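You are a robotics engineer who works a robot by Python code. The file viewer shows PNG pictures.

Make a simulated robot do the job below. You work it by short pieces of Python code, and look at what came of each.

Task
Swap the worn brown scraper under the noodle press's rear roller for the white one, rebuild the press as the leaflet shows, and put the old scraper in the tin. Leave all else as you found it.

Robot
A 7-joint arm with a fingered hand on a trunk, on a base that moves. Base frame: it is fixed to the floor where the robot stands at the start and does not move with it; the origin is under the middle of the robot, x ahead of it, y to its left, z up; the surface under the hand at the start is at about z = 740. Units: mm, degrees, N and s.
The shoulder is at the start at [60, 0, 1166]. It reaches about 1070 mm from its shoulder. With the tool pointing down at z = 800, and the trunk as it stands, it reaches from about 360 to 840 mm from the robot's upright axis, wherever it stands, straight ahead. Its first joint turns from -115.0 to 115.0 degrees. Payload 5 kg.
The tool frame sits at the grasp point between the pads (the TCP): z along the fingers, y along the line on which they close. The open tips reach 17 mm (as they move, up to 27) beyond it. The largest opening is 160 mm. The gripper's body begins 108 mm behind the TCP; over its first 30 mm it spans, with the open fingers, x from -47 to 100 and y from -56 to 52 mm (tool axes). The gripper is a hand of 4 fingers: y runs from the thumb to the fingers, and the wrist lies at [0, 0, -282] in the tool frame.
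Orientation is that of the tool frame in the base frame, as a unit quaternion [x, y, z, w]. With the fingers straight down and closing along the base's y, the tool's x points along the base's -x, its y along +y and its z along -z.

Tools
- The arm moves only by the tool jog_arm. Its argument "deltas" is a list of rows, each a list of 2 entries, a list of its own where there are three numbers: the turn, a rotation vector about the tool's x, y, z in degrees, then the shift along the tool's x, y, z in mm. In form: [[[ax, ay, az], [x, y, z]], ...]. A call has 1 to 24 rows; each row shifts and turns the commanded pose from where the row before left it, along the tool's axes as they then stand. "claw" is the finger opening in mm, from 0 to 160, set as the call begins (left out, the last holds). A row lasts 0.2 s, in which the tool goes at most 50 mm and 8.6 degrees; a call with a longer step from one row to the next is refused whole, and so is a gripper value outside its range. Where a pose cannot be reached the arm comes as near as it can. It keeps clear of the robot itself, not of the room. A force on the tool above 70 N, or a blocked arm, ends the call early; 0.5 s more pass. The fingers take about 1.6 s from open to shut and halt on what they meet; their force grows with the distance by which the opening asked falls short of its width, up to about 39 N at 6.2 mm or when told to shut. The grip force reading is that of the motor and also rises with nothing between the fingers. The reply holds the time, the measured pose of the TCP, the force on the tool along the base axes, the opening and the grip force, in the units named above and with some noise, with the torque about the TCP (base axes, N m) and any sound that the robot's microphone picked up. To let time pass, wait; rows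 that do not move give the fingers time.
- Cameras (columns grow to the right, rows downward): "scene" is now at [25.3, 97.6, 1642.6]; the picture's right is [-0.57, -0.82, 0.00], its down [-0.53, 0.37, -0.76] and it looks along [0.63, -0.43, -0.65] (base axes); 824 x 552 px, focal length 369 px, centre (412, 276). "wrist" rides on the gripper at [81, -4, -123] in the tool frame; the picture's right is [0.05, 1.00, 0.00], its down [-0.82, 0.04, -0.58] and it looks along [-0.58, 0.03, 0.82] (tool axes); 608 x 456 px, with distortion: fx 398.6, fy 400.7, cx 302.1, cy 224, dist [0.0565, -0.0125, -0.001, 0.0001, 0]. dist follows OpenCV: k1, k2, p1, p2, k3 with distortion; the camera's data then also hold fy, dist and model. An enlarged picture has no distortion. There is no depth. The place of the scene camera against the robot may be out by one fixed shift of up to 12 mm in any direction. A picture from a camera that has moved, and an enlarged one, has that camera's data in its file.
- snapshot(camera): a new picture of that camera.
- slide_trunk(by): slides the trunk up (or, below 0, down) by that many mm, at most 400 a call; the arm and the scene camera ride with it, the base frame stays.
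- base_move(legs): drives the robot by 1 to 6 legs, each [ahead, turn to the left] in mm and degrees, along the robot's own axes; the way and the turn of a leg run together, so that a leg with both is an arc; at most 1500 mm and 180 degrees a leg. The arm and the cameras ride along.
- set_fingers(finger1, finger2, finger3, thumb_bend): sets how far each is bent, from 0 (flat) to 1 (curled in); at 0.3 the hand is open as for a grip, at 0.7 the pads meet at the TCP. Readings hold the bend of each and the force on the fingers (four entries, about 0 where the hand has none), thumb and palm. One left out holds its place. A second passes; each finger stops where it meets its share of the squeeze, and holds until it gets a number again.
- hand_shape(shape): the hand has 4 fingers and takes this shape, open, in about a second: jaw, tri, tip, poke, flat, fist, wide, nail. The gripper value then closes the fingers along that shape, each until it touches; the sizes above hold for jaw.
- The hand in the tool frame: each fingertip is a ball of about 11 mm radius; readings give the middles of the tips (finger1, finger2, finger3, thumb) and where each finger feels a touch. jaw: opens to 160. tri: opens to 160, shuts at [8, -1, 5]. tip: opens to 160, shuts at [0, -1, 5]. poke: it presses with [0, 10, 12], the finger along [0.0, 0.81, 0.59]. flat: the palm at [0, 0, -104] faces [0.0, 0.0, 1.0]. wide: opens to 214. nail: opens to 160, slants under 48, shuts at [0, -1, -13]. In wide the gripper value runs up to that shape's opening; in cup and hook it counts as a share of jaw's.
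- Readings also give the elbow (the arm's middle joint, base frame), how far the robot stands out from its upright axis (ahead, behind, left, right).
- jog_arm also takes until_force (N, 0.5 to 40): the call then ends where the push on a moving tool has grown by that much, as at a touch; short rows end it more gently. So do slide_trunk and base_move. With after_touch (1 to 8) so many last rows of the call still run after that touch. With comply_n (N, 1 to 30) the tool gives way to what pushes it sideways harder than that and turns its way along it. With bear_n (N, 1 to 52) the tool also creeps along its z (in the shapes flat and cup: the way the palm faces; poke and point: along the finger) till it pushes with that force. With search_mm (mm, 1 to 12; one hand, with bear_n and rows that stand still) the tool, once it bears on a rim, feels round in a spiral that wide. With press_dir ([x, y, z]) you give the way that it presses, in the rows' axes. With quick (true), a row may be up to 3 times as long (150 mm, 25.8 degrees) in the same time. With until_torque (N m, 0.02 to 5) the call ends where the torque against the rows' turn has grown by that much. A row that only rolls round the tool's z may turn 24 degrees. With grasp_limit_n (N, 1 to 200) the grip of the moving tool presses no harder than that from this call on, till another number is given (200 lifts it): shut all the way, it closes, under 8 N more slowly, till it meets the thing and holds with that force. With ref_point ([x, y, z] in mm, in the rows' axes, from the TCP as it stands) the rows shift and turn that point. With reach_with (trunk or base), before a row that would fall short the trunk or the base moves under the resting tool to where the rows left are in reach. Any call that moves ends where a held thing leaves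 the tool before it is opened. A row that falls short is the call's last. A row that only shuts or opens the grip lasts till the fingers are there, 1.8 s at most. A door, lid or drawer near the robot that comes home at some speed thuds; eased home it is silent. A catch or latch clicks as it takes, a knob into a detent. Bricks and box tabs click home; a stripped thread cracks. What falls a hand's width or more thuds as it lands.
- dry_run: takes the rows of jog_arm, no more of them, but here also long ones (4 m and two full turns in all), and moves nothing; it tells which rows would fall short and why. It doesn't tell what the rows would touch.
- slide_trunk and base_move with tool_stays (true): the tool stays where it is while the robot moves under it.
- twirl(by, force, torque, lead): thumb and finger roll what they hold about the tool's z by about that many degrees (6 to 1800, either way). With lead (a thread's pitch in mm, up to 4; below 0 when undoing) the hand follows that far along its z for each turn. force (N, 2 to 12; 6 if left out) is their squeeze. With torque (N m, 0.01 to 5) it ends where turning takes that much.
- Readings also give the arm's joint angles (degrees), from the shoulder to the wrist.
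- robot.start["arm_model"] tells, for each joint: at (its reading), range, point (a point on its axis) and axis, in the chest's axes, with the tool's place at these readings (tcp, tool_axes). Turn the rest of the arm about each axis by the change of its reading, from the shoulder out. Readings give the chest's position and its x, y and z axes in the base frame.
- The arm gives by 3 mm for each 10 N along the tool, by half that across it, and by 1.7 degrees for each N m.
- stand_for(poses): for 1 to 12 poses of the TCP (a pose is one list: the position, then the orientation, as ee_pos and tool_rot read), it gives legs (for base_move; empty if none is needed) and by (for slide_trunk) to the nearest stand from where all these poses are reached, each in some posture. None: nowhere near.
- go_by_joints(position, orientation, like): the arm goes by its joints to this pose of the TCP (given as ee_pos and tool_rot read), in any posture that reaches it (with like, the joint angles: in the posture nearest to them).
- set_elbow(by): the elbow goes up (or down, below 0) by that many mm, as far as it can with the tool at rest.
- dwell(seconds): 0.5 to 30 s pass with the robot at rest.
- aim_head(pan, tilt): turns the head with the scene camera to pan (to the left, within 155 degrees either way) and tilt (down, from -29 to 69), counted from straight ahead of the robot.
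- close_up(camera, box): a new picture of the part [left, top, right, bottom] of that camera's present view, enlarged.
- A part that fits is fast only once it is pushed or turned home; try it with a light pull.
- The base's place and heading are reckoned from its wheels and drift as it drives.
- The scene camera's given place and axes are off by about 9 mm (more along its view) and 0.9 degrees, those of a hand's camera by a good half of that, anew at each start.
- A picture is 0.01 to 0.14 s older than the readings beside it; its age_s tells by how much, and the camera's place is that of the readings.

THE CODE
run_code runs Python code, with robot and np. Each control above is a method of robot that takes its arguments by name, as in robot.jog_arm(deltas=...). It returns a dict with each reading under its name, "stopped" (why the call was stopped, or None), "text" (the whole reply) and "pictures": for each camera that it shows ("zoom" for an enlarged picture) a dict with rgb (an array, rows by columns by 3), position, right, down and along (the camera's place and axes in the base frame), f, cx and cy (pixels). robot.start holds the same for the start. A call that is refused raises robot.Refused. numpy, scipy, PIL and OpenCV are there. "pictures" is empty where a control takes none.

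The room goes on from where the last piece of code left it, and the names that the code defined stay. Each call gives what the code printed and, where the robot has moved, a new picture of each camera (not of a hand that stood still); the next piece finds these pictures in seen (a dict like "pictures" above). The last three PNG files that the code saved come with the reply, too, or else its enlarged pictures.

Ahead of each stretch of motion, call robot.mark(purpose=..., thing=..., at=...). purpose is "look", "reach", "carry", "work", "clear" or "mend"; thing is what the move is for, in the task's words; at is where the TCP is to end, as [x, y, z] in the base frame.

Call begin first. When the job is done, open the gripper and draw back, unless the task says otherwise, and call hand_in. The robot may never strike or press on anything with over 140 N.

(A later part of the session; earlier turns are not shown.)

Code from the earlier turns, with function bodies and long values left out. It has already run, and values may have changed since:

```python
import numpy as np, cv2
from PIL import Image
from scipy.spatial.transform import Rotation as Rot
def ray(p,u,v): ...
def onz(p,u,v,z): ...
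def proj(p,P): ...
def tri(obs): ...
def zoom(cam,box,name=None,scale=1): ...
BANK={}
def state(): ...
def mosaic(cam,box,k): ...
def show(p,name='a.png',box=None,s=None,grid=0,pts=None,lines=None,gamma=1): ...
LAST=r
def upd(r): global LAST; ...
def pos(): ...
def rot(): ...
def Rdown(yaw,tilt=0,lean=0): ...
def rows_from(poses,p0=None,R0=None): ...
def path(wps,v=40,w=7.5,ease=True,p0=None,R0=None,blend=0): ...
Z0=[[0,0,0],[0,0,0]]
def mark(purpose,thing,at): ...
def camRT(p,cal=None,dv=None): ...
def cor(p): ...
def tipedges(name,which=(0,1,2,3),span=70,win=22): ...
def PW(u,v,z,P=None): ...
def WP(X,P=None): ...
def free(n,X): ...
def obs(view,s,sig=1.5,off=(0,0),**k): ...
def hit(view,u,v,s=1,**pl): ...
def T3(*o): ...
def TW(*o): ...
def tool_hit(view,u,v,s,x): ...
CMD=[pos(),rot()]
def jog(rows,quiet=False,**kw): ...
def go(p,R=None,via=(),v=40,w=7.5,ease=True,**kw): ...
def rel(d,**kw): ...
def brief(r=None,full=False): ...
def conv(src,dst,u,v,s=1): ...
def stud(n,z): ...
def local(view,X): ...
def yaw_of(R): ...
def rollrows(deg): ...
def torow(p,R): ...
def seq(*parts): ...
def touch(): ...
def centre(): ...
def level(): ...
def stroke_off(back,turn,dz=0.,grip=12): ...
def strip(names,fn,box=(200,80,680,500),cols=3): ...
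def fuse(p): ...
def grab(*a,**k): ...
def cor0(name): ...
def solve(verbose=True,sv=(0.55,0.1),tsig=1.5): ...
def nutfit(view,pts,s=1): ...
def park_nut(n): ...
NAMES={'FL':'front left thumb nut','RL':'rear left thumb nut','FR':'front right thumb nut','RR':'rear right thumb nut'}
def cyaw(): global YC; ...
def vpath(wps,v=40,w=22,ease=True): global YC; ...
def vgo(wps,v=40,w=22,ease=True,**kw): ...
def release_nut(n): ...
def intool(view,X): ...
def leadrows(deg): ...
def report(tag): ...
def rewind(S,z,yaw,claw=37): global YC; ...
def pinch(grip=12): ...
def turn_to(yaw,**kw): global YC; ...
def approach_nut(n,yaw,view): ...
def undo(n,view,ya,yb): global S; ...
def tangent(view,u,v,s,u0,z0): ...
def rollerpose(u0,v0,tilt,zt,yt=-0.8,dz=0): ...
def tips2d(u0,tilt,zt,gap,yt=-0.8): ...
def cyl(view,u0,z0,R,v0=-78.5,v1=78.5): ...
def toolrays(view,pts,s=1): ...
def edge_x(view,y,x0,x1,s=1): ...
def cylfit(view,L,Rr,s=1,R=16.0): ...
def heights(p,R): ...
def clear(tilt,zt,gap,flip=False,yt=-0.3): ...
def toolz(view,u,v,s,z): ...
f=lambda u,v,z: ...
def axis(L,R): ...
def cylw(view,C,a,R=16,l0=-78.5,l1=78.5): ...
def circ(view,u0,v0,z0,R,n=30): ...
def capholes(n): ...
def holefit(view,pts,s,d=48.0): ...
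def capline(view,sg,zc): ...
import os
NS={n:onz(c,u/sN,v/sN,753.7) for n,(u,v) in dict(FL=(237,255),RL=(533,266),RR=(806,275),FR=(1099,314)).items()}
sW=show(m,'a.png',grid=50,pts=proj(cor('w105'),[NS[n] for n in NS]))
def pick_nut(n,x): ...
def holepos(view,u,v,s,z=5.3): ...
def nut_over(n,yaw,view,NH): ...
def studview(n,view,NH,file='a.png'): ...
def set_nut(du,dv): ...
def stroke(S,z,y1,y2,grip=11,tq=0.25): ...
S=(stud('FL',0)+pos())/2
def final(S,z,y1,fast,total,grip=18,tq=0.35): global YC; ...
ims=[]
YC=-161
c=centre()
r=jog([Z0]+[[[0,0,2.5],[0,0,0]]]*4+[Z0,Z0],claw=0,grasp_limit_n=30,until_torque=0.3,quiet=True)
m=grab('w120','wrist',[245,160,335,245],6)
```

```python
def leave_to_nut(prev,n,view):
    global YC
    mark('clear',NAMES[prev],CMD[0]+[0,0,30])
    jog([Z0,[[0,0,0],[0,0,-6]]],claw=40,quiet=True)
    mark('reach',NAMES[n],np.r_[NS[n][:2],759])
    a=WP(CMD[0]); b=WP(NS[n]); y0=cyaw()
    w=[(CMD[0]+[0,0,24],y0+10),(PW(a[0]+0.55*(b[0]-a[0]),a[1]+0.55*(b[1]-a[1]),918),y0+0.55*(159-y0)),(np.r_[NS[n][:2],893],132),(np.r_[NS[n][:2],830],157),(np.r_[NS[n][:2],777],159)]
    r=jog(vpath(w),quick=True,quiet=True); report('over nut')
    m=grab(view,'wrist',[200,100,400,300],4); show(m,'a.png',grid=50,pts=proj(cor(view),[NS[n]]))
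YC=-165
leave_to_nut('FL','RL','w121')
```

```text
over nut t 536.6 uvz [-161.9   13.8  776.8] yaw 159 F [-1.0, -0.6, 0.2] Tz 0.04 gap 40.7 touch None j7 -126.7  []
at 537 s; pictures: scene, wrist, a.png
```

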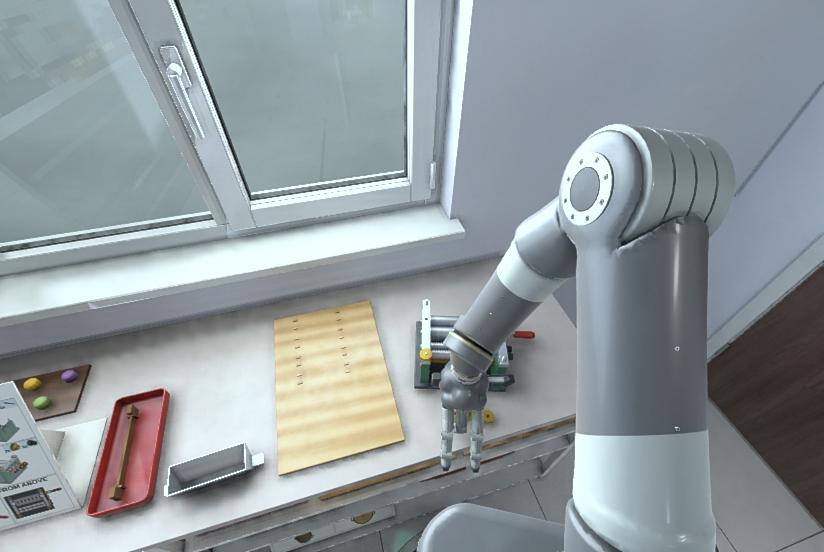

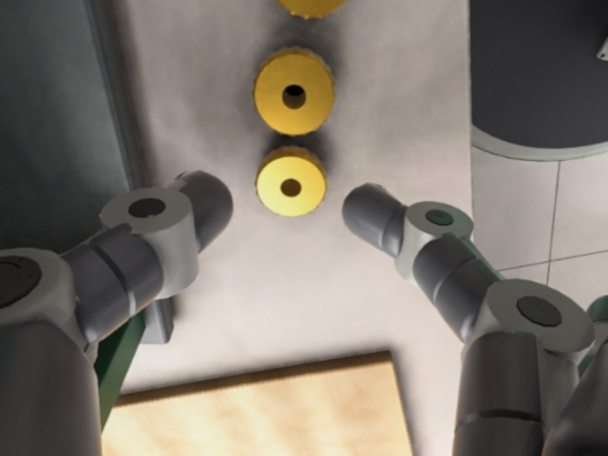

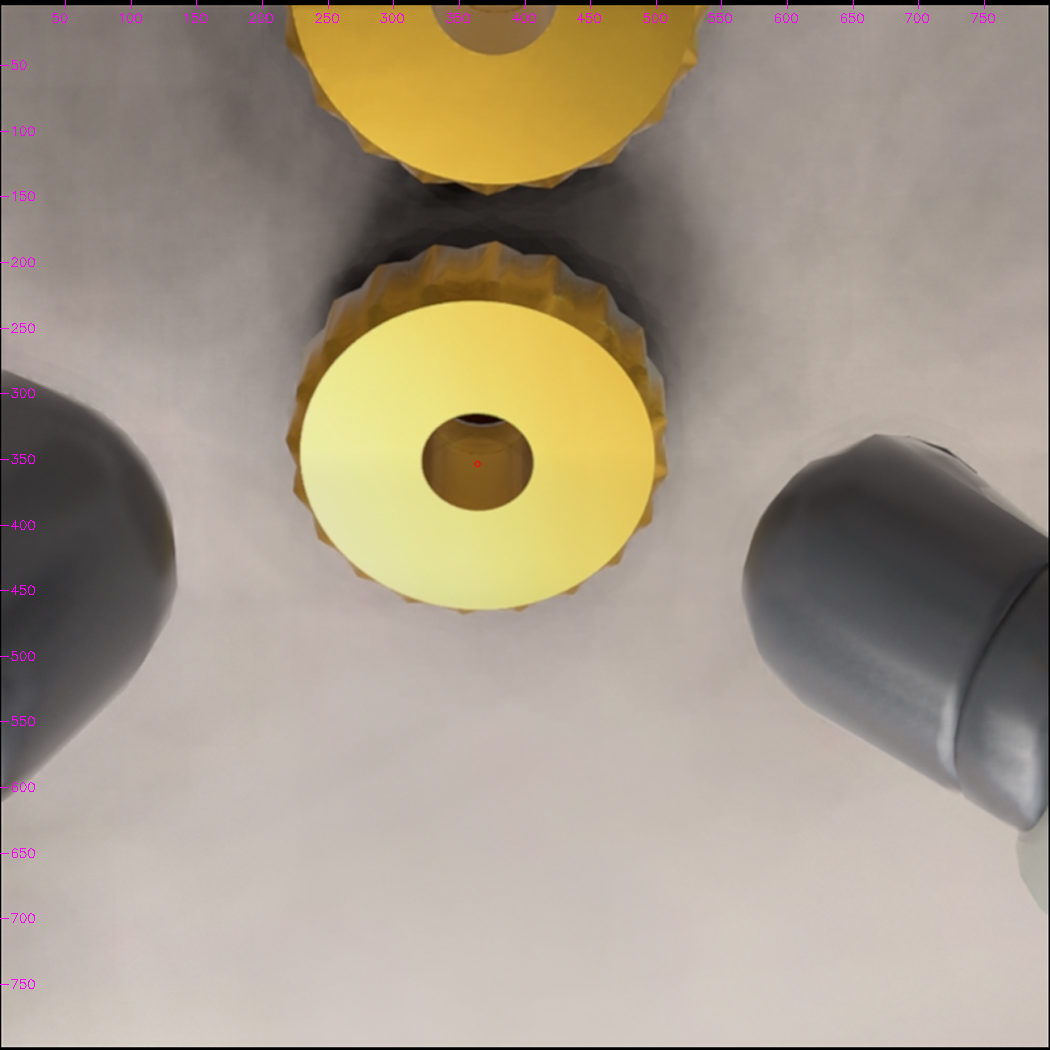

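```python
def findhole(view):
    """hole of the held nut: the darker blob near the picture's pinch point"""
    p=BANK[view]; im=p['rgb'].astype(np.float32); q=proj(cor(view),[p['ee']+Rot.from_quat(p['q']).apply([0,0.3,5.3])])[0]
    k=p['f']/398.6; h=int(20*k); x0,y0=int(q[0])-h,int(q[1])-h
    g=cv2.GaussianBlur(im[y0:y0+2*h,x0:x0+2*h,1],(0,0),1.0); ring=np.median(np.r_[g[0],g[-1],g[:,0],g[:,-1]]); mid=np.median(g[h-6:h+6,h-6:h+6])
    n,lab=cv2.connectedComponents((g<(ring+mid)/2).astype(np.uint8)); msk=(lab==lab[h,h]).astype(np.uint8)
    cn=max(cv2.findContours(msk,cv2.RETR_EXTERNAL,cv2.CHAIN_APPROX_NONE)[0],key=len); (cx,cy),ax,_=cv2.fitEllipse(cv2.convexHull(cn))
    return toolz(view,x0+cx,y0+cy,1,5.3),np.array(ax)/k
print(findhole('w107'))
def take_nut(n,uv,view,yaw,vo):
    x=toolz(view,uv[0],uv[1],sW,BANK[view]['ee'][2]-753.8); print(x.round(1))
    pick_nut(n,[x[0],x[1]-0.8])
    mark('carry',NAMES[n],stud(n,887))
    if not (22<LAST['finger_gap']<26): return None
    grab(vo+'h','wrist',[245,160,335,245],6); NH,ax=findhole(vo+'h'); print('hole',NH.round(1),ax.round(1))
    if np.abs(NH[:2]).max()>3: return None
    rel([0,0,8],v=8,ease=False,quiet=True)
    nut_over(n,yaw,vo,NH)
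    grab(vo+'h','wrist',[245,160,335,245],6); NH,ax=findhole(vo+'h'); print('hole',NH.round(1),ax.round(1))
    studview(n,vo+'z',NH,'b.png'); return NH
NH=take_nut('RL',(478,462),'w121',158,'w122')
```

```text
(array([0.26, 0.45, 5.3 ]), array([19.85, 23.65]))
[-1.2  0.4 23.1]
t 538.8 pos [566.4, -149.1, 759.4] uvz [-162.3   16.4  759.4] yaw 158.65 z [0.0, 0.0, -1.0] F [-0.1, 0.1, 0.1] T [-0.01, -0.04, 0.02] gap 40.3 grip 0.0
    touch: [-, -, -, [0.4, -36.3, 19.8]]
    stopped in row 4: the force on the tool changed by as much as was asked; the commanded pose now lies on the row's line, as far along as the tool got
down t 538.8 uvz [-162.3   16.4  759.4] yaw 159 F [-0.1, 0.1, 0.1] Tz 0.02 gap 40.3 touch [None, None, None, [0.4, -36.3, 19.8]] j7 -123.2 stopped in row 4: the force on the tool changed by as much as was asked; the commanded pose now lies on the row's line, as far along as the tool got []
pinch t 540.3 uvz [-162.3   16.2  759.3] yaw 159 F [1.1, -0.3, 0.2] Tz 0.01 gap 25.5 touch [None, [1.4, 13.4, 6.1], None, [-0.8, -14.5, 5.7]] j7 -123.2  []
hole [0.9 0.7 5.3] [20.1 23.9]
above t 543.9 uvz [ 78.4  91.2 902.9] yaw 158 F [-0.6, 1.0, -1.2] Tz 0.0 gap 25.5 touch [None, [0.9, 13.8, 6.3], None, [-0.8, -13.8, 4.0]] j7 -161.4  []
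hole [0.8 0.6 5.3] [20.1 23.8]
scale 1.5217391304347827 stud top in tool [ 0.5  0.1 24. ] stud-nut (base) [0.6 0.1] uv [0.5 0.3]
at 544 s; pictures: scene, wrist, a.png, b.png
```

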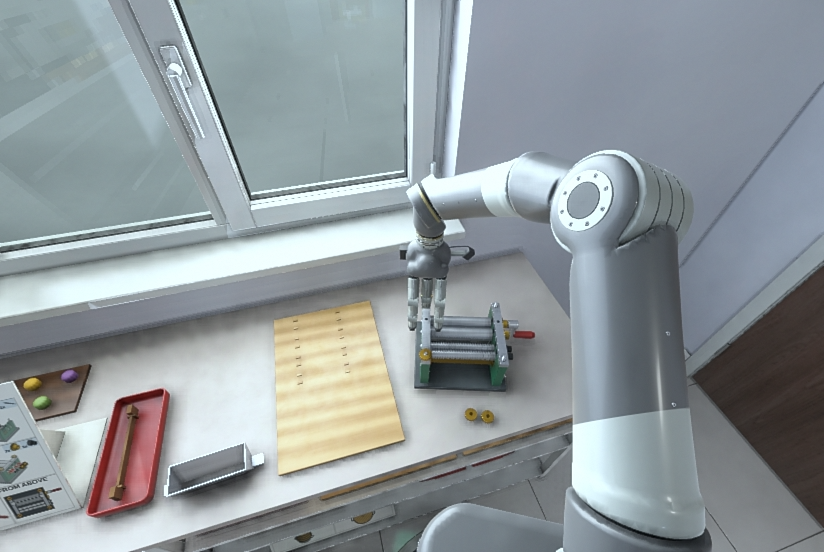

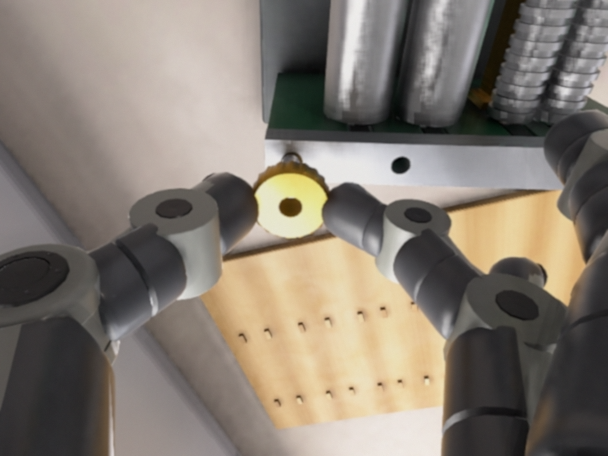

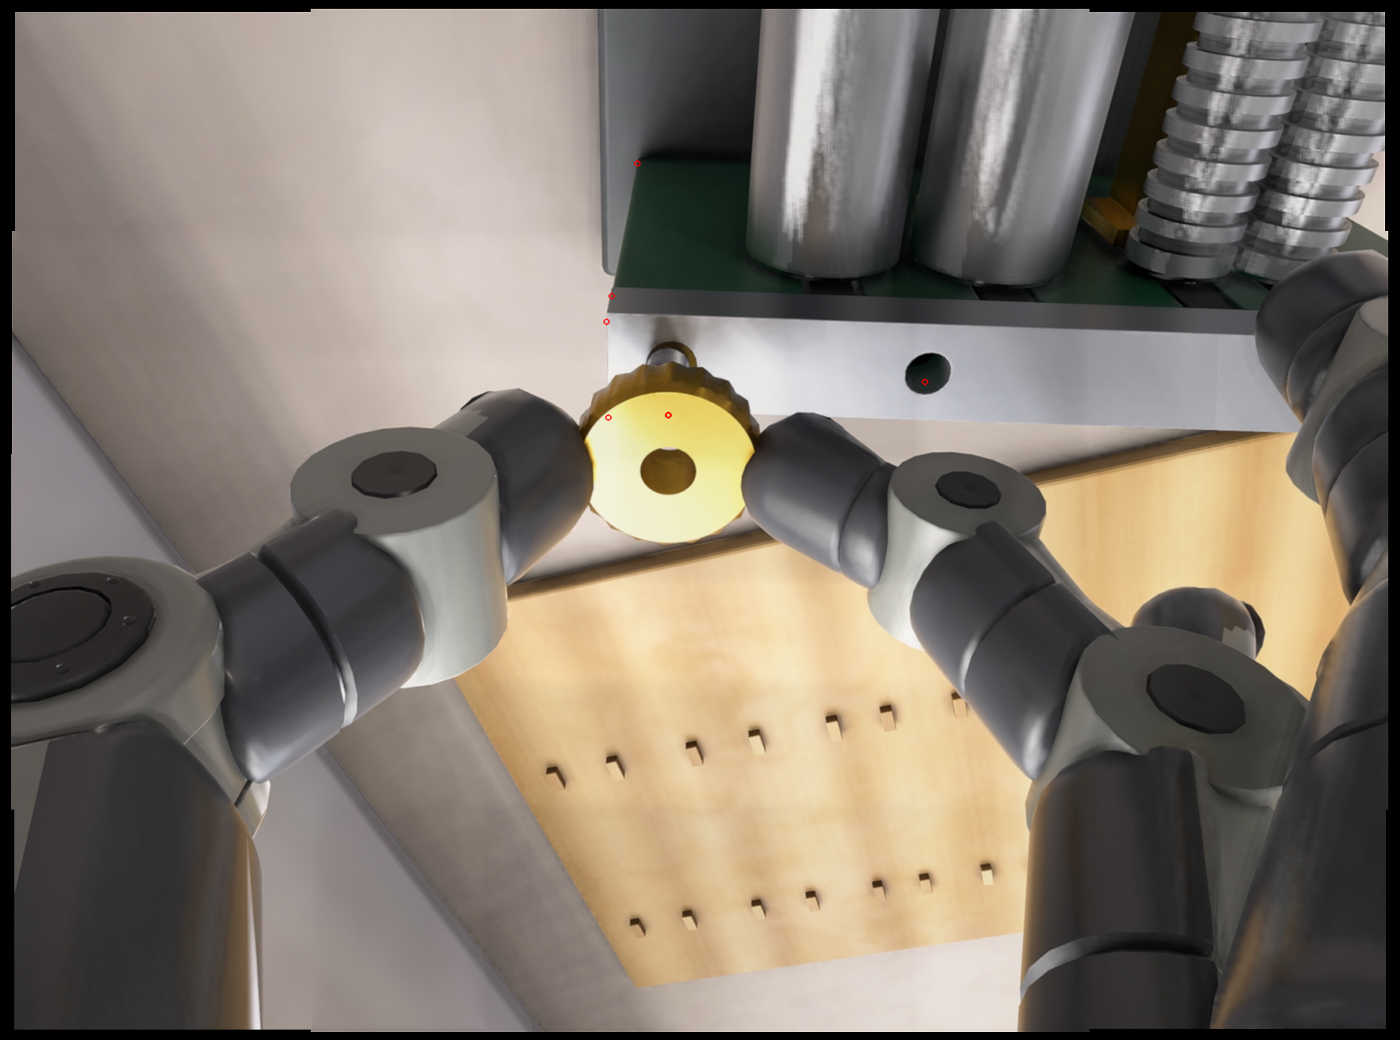

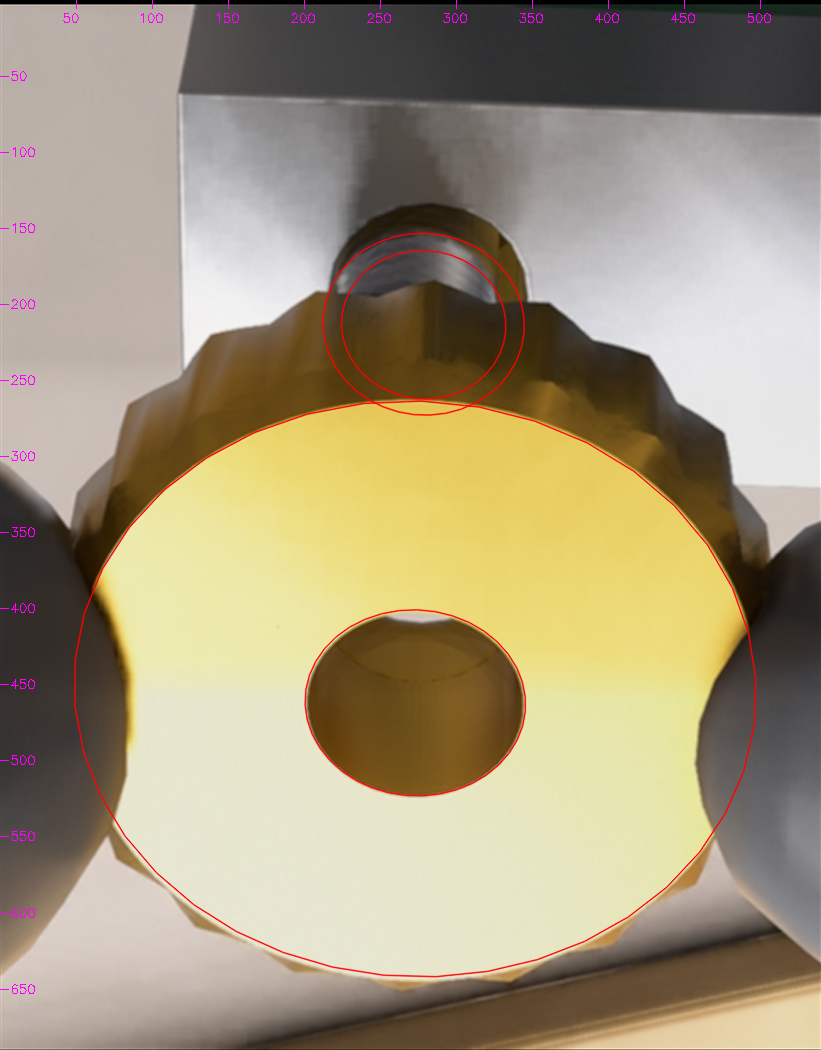

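```python
def shots(views,file):
    ims=[]
    for k in views:
        show(BANK[k],'t.png',box=(150,150,370,400),s=2); ims.append(np.array(Image.open('t.png').convert('RGB')))
    os.remove('t.png'); Image.fromarray(np.hstack(ims)).save(file)
def nutshot(k): grab(k,'wrist',[245,160,335,245],6); return k
def run_down(n,du,dv,y1,y2,tag):
    set_nut(du,dv); V_=[nutshot(tag+'a')]
    if not (884.5<pos()[2]<889): shots(V_,'a.png'); return None
    S=(stud(n,0)+pos()+rot().apply([NH[0],NH[1],0]))/2
    mark('work',NAMES[n],stud(n,882.5))
    r=turn_to(y2,until_torque=0.25); report('turn1'); V_.append(nutshot(tag+'b'))
    for z,t in ((885.2,'c'),(883.9,'d')):
        if r['stopped']: break
        r=stroke(S,z,y1,y2); V_.append(nutshot(tag+t))
    shots(V_,'a.png'); return S
S=run_down('RL',0.8,-0.7,158,-222,'w123')
```

```text
t 546.0 pos [818.7, -166.1, 886.1] uvz [ 79.4  90.6 886.1] yaw 158.08 z [0.002, 0.001, -1.0] F [-1.4, -1.3, 0.9] T [0.01, 0.03, 0.0] gap 25.6 grip 9.9
    touch: [-, [1.1, 15.4, 5.3], -, [-1.3, -12.7, 3.4]]
    stopped in row 7: the force on the tool changed by as much as was asked; the commanded pose now lies on the row's line, as far along as the tool got
set t 546.0 uvz [ 79.4  90.6 886.1] yaw 158 F [-1.4, -1.3, 0.9] Tz 0.0 gap 25.6 touch [None, [1.1, 15.4, 5.3], None, [-1.3, -12.7, 3.4]] j7 -160.3 stopped in row 7: the force on the tool changed by as much as was asked; the commanded pose now lies on the row's line, as far along as the tool got []
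turn1 t 549.9 uvz [ 80.4  91.  885.2] yaw 138 F [-0.7, -1.7, 0.1] Tz 0.03 gap 25.6 touch [None, [-0.4, 14.8, 5.8], None, [0.0, -12.9, 5.0]] j7 164.1  []
turn t 559.3 uvz [ 78.8  89.5 884. ] yaw 138 F [3.1, 0.6, 0.1] Tz -0.03 gap 24.8 touch [None, [0.7, 14.3, 6.1], None, [-2.1, -14.8, 3.9]] j7 167.6  []
turn t 569.5 uvz [ 77.1  90.7 882.4] yaw 137 F [1.6, -0.4, 0.5] Tz 0.02 gap 25.1 touch [None, [-1.9, 14.2, 5.4], None, [2.2, -14.6, 3.7]] j7 172.2  []
at 570 s; pictures: scene, wrist, a.png
```

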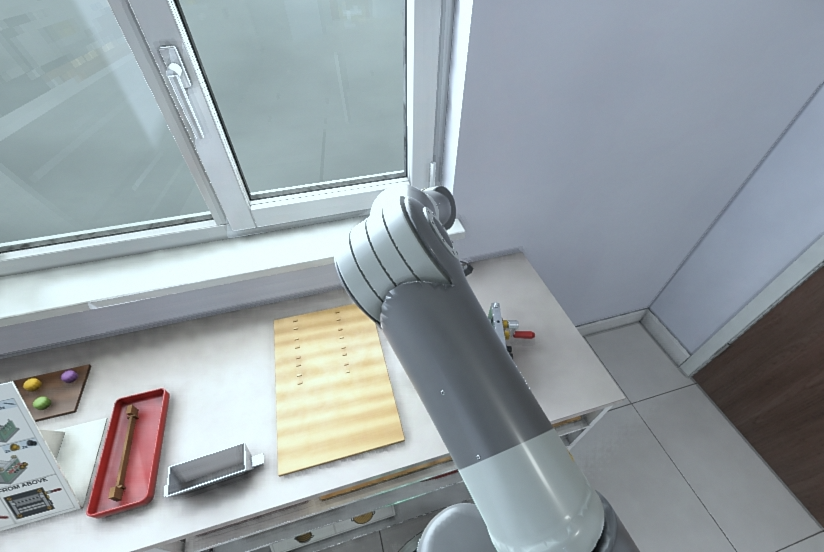

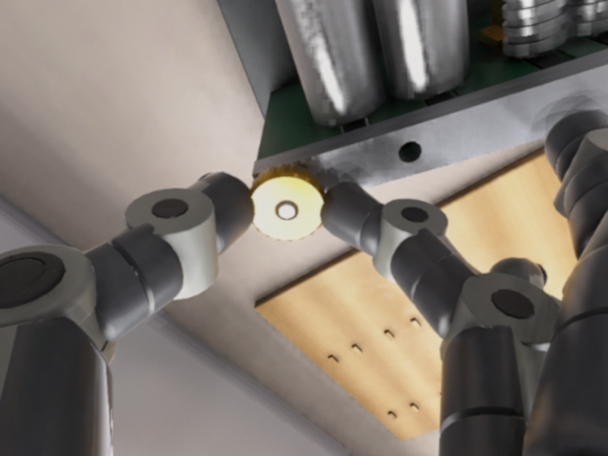

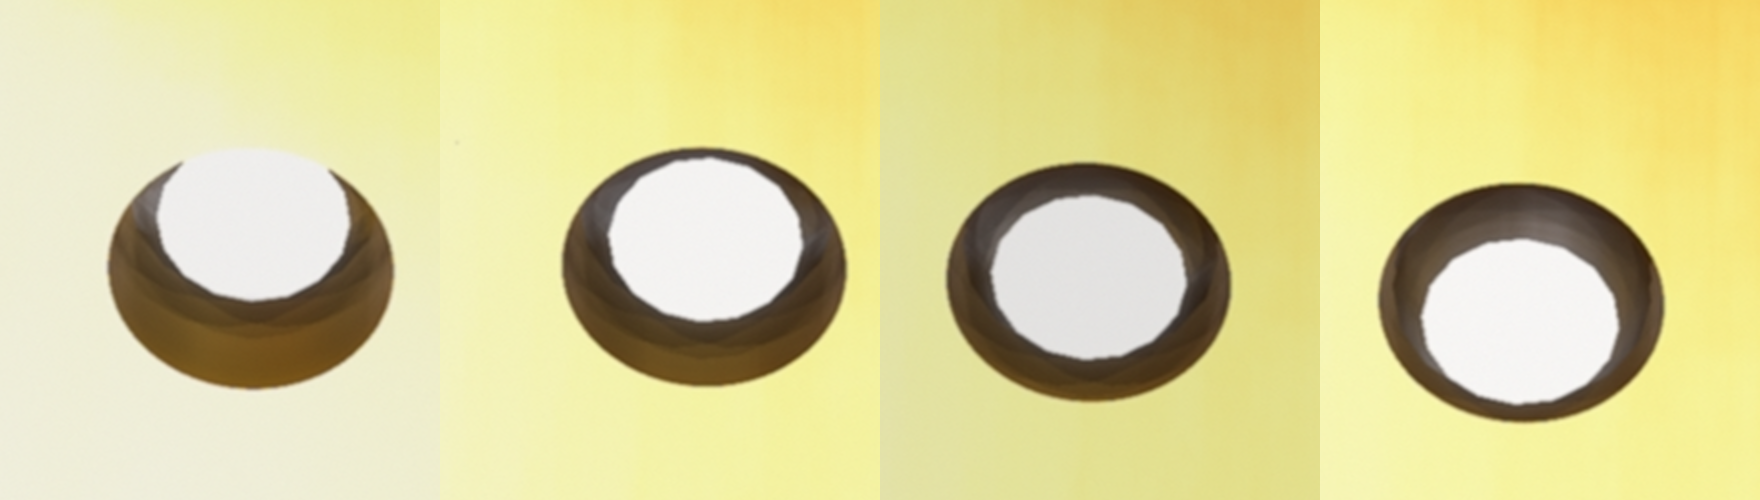

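```python
def final(S,z,y1,fast,slow,dz,grip=24,tq=0.3):
    global YC
    rewind(S,z,y1); pinch(grip); c=centre(); c[0]=0
    n=int(np.ceil(slow/7.5))
    rows=(rollrows(fast) if fast else [])+[[[0,0,round(slow/n,3)],[0,0,round(dz/4 if i<4 else 0,3)]] for i in range(n)]
    y0=cyaw(); r=jog(rows,ref_point=c.round(2).tolist(),until_torque=tq,quiet=True)
    YC=y0-fast-slow/2; report('final'); print('turned',round(y0-cyaw()),r['wrist_torque'],r['finger_force'],len(rows)); return r
r=final(S,883.2,158,286,90,1.2)
nutshot('w124'); show(BANK['w124'],'a.png',s=1.52,grid=50)
```

```text
final t 580.1 uvz [ 77.2  90.3 881.7] yaw 142 F [-1.0, -1.0, 0.9] Tz 0.01 gap 21.4 touch [None, [-0.3, 14.3, 5.5], None, [0.3, -14.2, 4.3]] j7 166.6  []
turned 376 [-0.07, -0.06, 0.01] 24.5 24
at 580 s; pictures: scene, wrist, a.png
```

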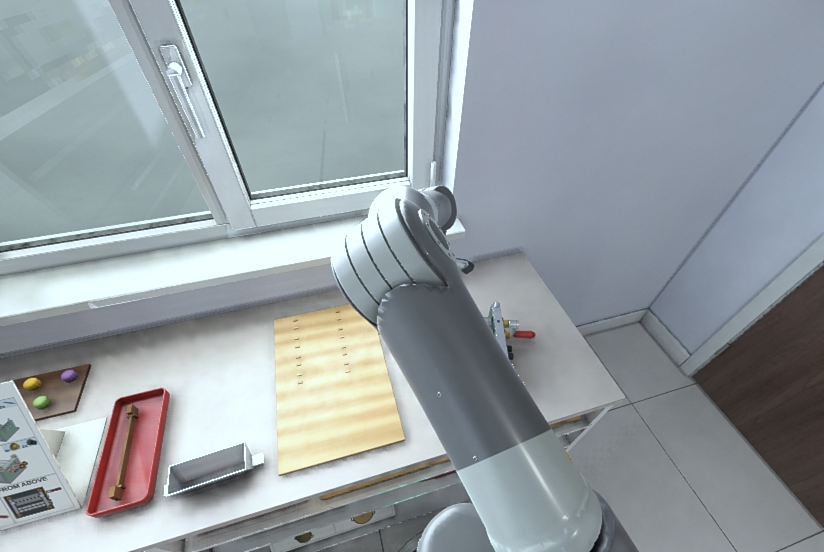

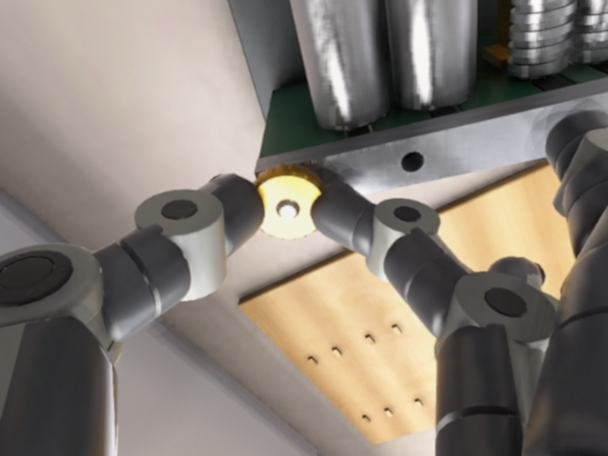

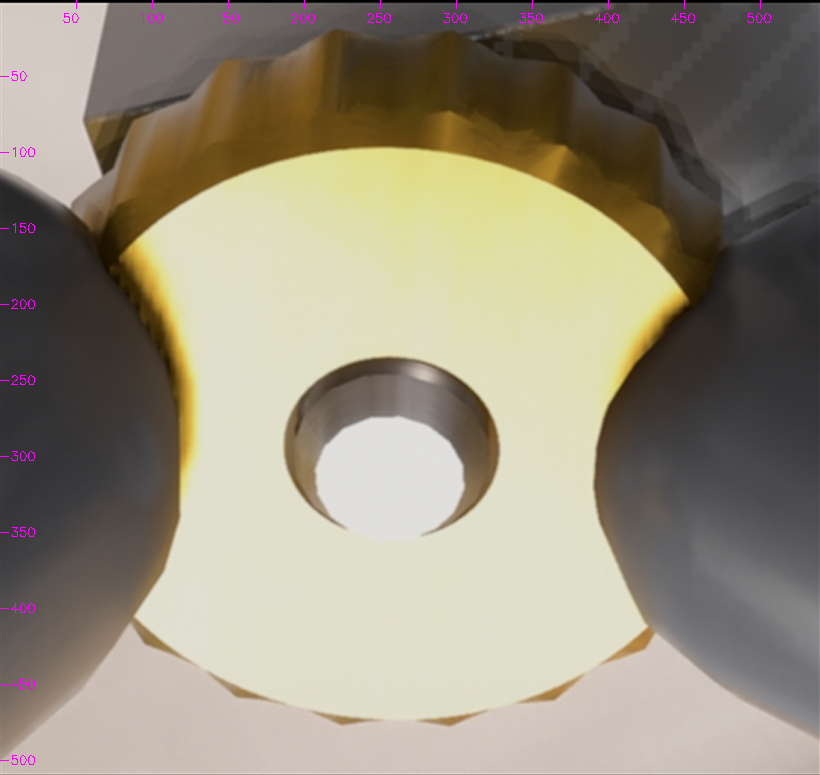

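```python
r=final(S,881.0,-115,0,100,0)
nutshot('w125'); show(BANK['w125'],'a.png',s=1.52,grid=50)
```

```text
t 588.5 pos [817.5, -166.1, 882.8] uvz [ 78.3  90.2 882.8] yaw 153.60 z [0.0, 0.0, -1.0] F [-1.5, -1.8, 0.3] T [-0.02, -0.02, 0.22] gap 24.8 grip 23.9
    touch: [-, [-0.9, 14.2, 5.7], -, [0.2, -13.6, 5.0]]
    stopped in row 14: the torque grew by the amount asked; the commanded pose is now the measured one
final t 588.5 uvz [ 78.3  90.2 882.8] yaw 154 F [-1.5, -1.8, 0.3] Tz 0.22 gap 24.8 touch [None, [-0.9, 14.2, 5.7], None, [0.2, -13.6, 5.0]] j7 154.1 stopped in row 14: the torque grew by the amount asked; the commanded pose is now the measured one []
turned 91 [-0.02, -0.02, 0.22] 23.9 14
at 588 s; pictures: scene, wrist, a.png
```

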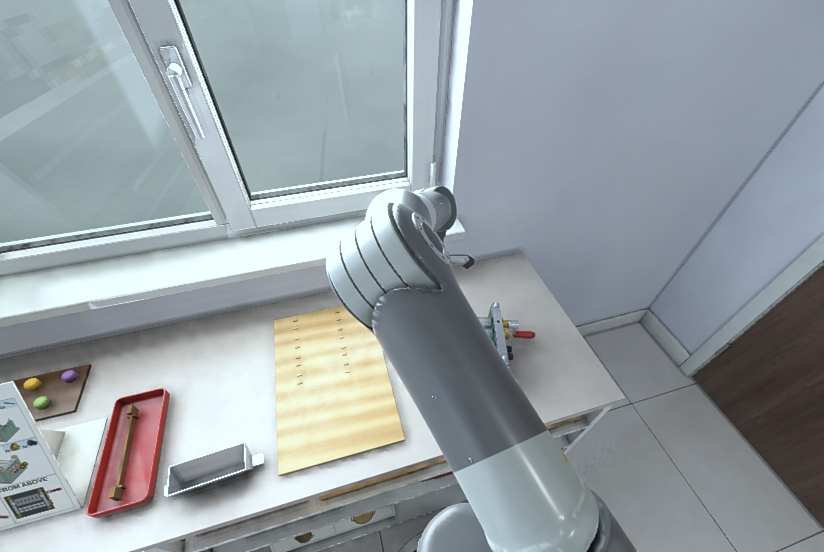

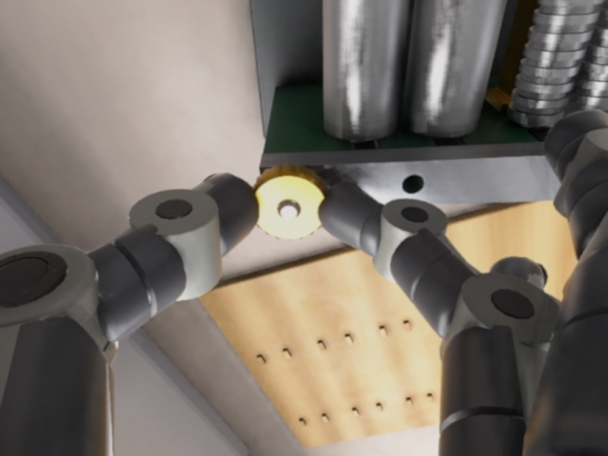

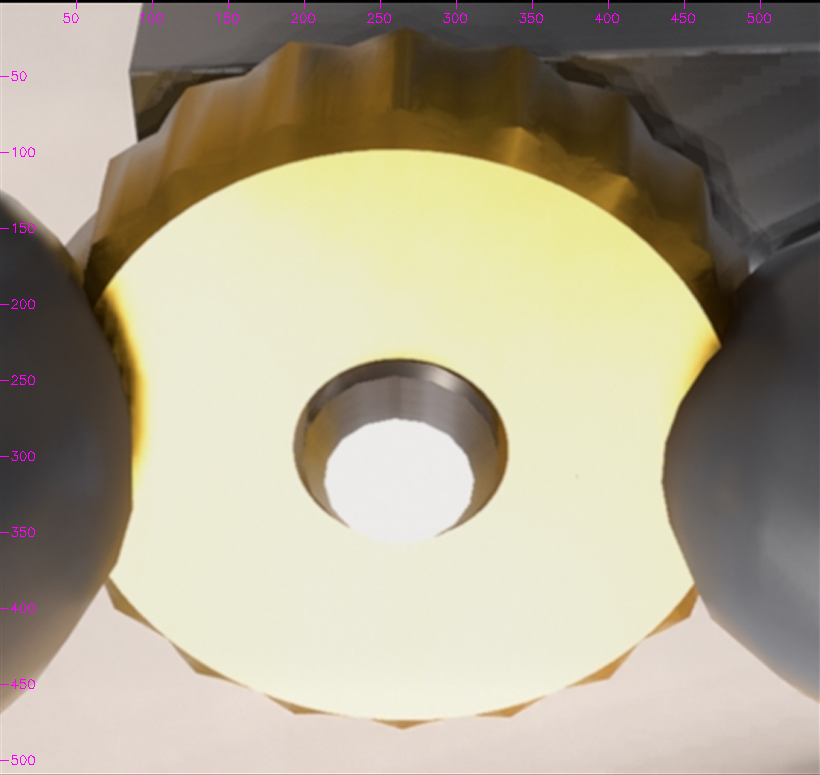

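```python
c=centre(); c[0]=0
r=jog([[[0,0,4],[0,0,0]]]*3,ref_point=c.round(2).tolist(),until_torque=0.3,quiet=True); report('snug'); print(r['wrist_torque'])
nutshot('w126'); show(BANK['w126'],'a.png',s=1.52,grid=50)
for k in ('w125','w126'): print(yaw_of(Rot.from_quat(BANK[k]['q'])))
```

```text
snug t 589.5 uvz [ 78.3  90.1 883.1] yaw 142 F [-1.5, -0.2, 0.8] Tz 0.4 gap 24.6 touch [None, [-0.7, 13.9, 6.3], None, [1.7, -13.6, 5.1]] j7 162.9  []
[-0.04, 0.0, 0.4]
153.62634547957464
141.73124698149732
at 589 s; pictures: scene, wrist, a.png
```

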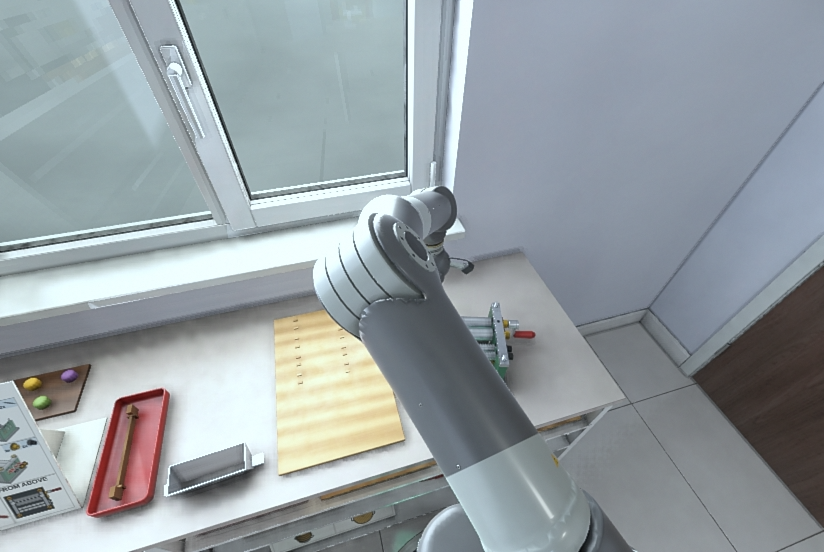

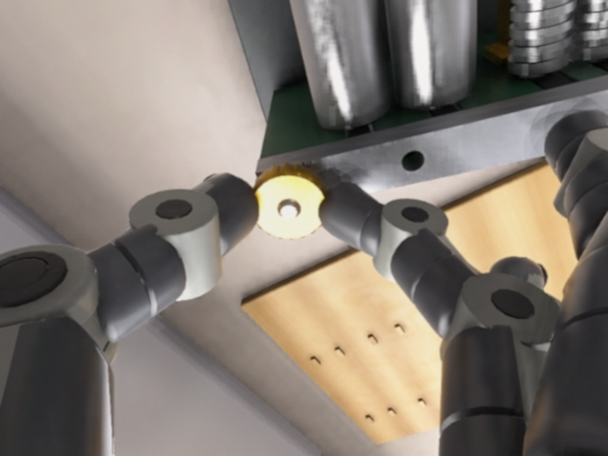

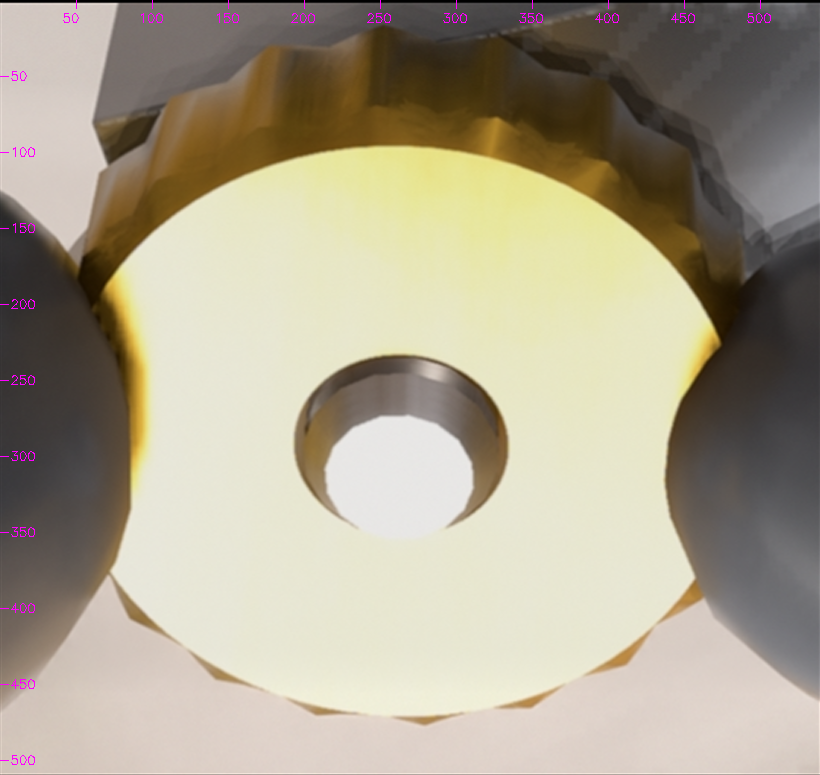

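```python
from scipy.ndimage import map_coordinates, gaussian_filter1d
def profile(k,n):
    p=BANK[k]; c=cor0(k); Rt=Rot.from_quat(p['q']); g=p['rgb'].astype(float); kk=p['f']/398.6
    # locate stud top: least saturated bright blob near the pinch point
    q=proj(c,[p['ee']+Rt.apply([0,0,3])])[0]; h=int(16*kk); x0,y0=int(q[0])-h,int(q[1])-h
    b=cv2.GaussianBlur(g[y0:y0+2*h,x0:x0+2*h,2]-0.6*g[y0:y0+2*h,x0:x0+2*h,0],(0,0),3.2*kk); yy,xx=np.unravel_index(b.argmax(),b.shape)
    return x0+xx,y0+yy,kk
ims=[]
for k,n in (('w11','FL'),('w23','RL'),('w117','FL'),('w119','FL'),('w124','RL'),('w126','RL')):
    p=BANK[k]; kk=p['f']/398.6
    q=proj(cor(k),[stud(n,878)])[0]; sc=18/kk; 
    o=cv2.warpAffine(p['rgb'],np.array([[sc,0,230-q[0]*sc],[0,sc,240-q[1]*sc]]),(460,480),flags=cv2.INTER_CUBIC)
    for y in range(0,480,20): cv2.line(o,(0,y),(10,y),(255,0,255),1); cv2.putText(o,str(y),(12,y+4),0,0.35,(255,0,255),1)
    cv2.putText(o,k,(380,20),0,0.6,(255,0,0),1); ims.append(o)
    col=o[:,222:238].astype(float).mean(1); d=np.abs(gaussian_filter1d(col,2.0,axis=0,order=1)).sum(1)
    pk=[i for i in range(60,430) if d[i]>d[i-1] and d[i]>=d[i+1] and d[i]>4]; print(k,[(i,round(d[i])) for i in pk], intool(k,stud(n,879)).round(1))
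Image.fromarray(np.vstack([np.hstack(ims[:3]),np.hstack(ims[3:])])).save('a.png')
```

```text
w11 [(71, 11), (157, 30), (403, 15)] [-1.3  1.1  0.9]
w23 [(112, 28)] [0.5 0.1 1.7]
w117 [(60, 14), (146, 21), (391, 27)] [-0.  -1.5  2.1]
w119 [(143, 21), (377, 32)] [0.2 0.6 2.2]
w124 [(110, 42)] [-0.6 -0.8  2.3]
w126 [(79, 9), (162, 35)] [-0.3  0.3  4. ]
at 589 s; pictures: a.png
```

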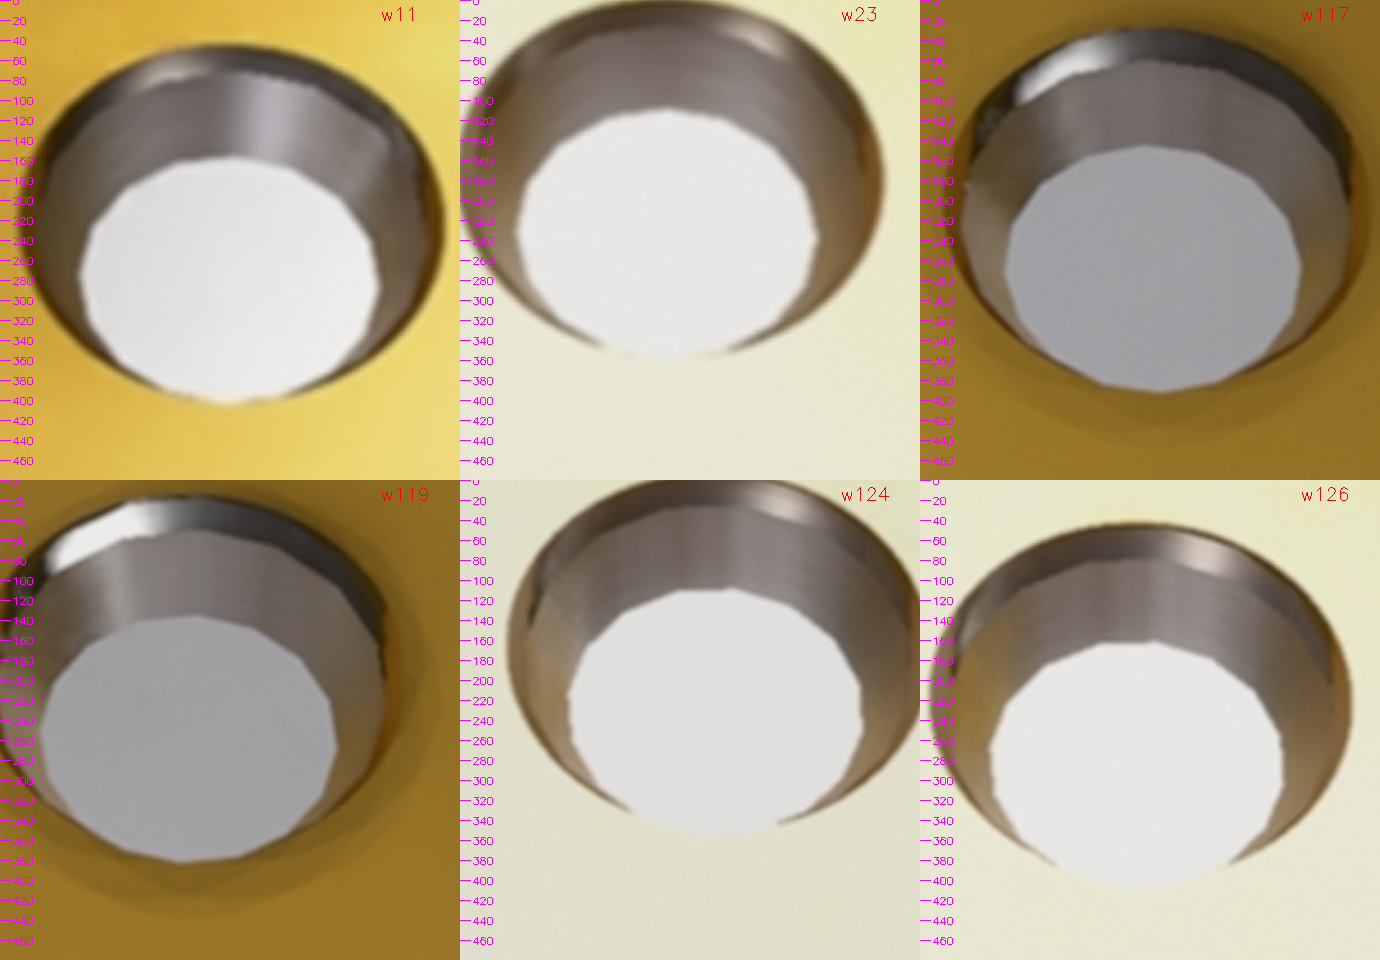

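```python
YC=-218
leave_to_nut('RL','RR','w127')
```

```text
over nut t 596.1 uvz [-163.5  -18.5  775.9] yaw 159 F [0.3, 0.5, 0.0] Tz -0.01 gap 41.7 touch None j7 -128.4  []
at 596 s; pictures: scene, wrist, a.png
```

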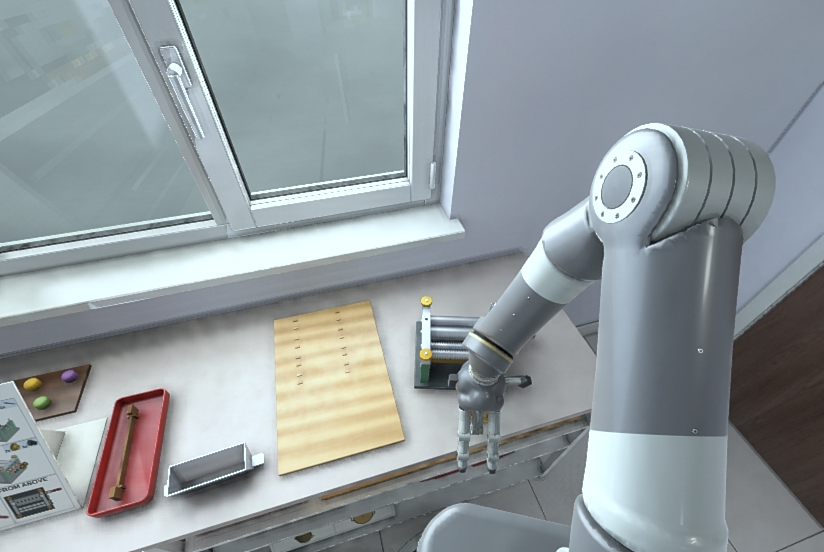

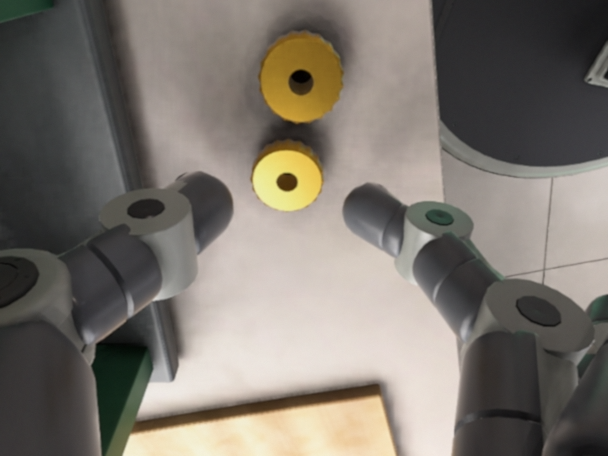

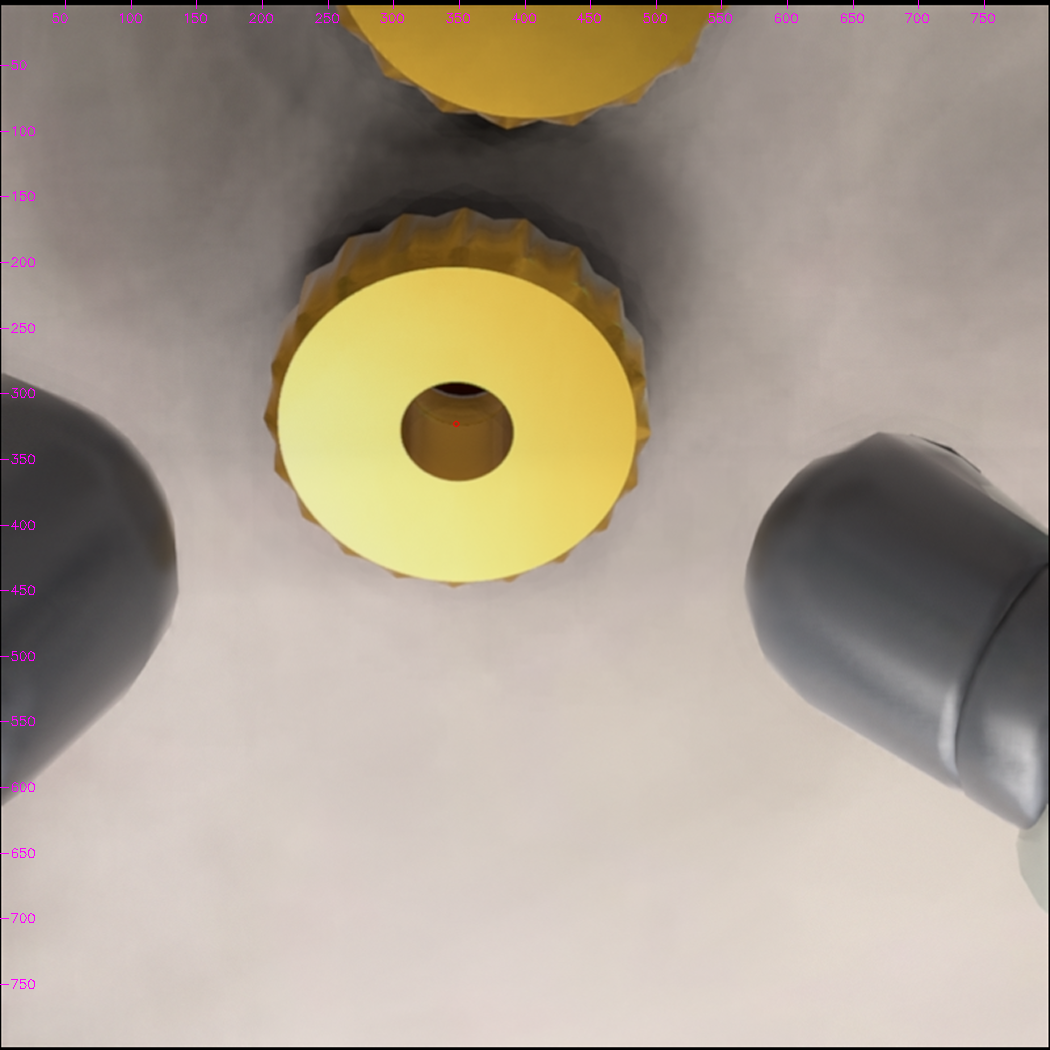

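```python
NH=take_nut('RR',(457,431),'w127',140,'w128')
```

```text
[ 1.4 -1.3 23.1]
t 598.1 pos [553.6, -183.3, 759.2] uvz [-162.   -20.2  759.2] yaw 158.65 z [-0.001, 0.002, -1.0] F [-0.3, 1.2, 0.4] T [-0.03, 0.0, 0.0] gap 38.2 grip 0.1
    touch: [-, [0.6, 28.3, 18.5], -, [1.9, -36.4, 19.5]]
    stopped in row 4: the force on the tool changed by as much as was asked; the commanded pose now lies on the row's line, as far along as the tool got
down t 598.1 uvz [-162.   -20.2  759.2] yaw 159 F [-0.3, 1.2, 0.4] Tz 0.0 gap 38.2 touch [None, [0.6, 28.3, 18.5], None, [1.9, -36.4, 19.5]] j7 -125.2 stopped in row 4: the force on the tool changed by as much as was asked; the commanded pose now lies on the row's line, as far along as the tool got []
pinch t 599.5 uvz [-162.   -20.3  759. ] yaw 159 F [0.3, 0.1, 1.3] Tz 0.0 gap 25.4 touch [None, [1.4, 15.1, 5.6], None, [1.2, -17.2, 6.8]] j7 -125.1  []
hole [ 0.6 -0.3  5.3] [19.9 23.8]
above t 603.1 uvz [ 78.  -88.6 902.5] yaw 140 F [-0.2, 0.3, -0.3] Tz 0.0 gap 24.0 touch [None, [0.3, 13.7, 7.3], None, [1.4, -15.9, 5.0]] j7 -159.2  []
hole [ 1.1 -0.5  5.3] [19.8 23.6]
scale 1.5217391304347827 stud top in tool [ 0.3 -0.5 24.2] stud-nut (base) [0.5 0.6] uv [0.3 0.8]
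at 603 s; pictures: scene, wrist, a.png, b.png
```

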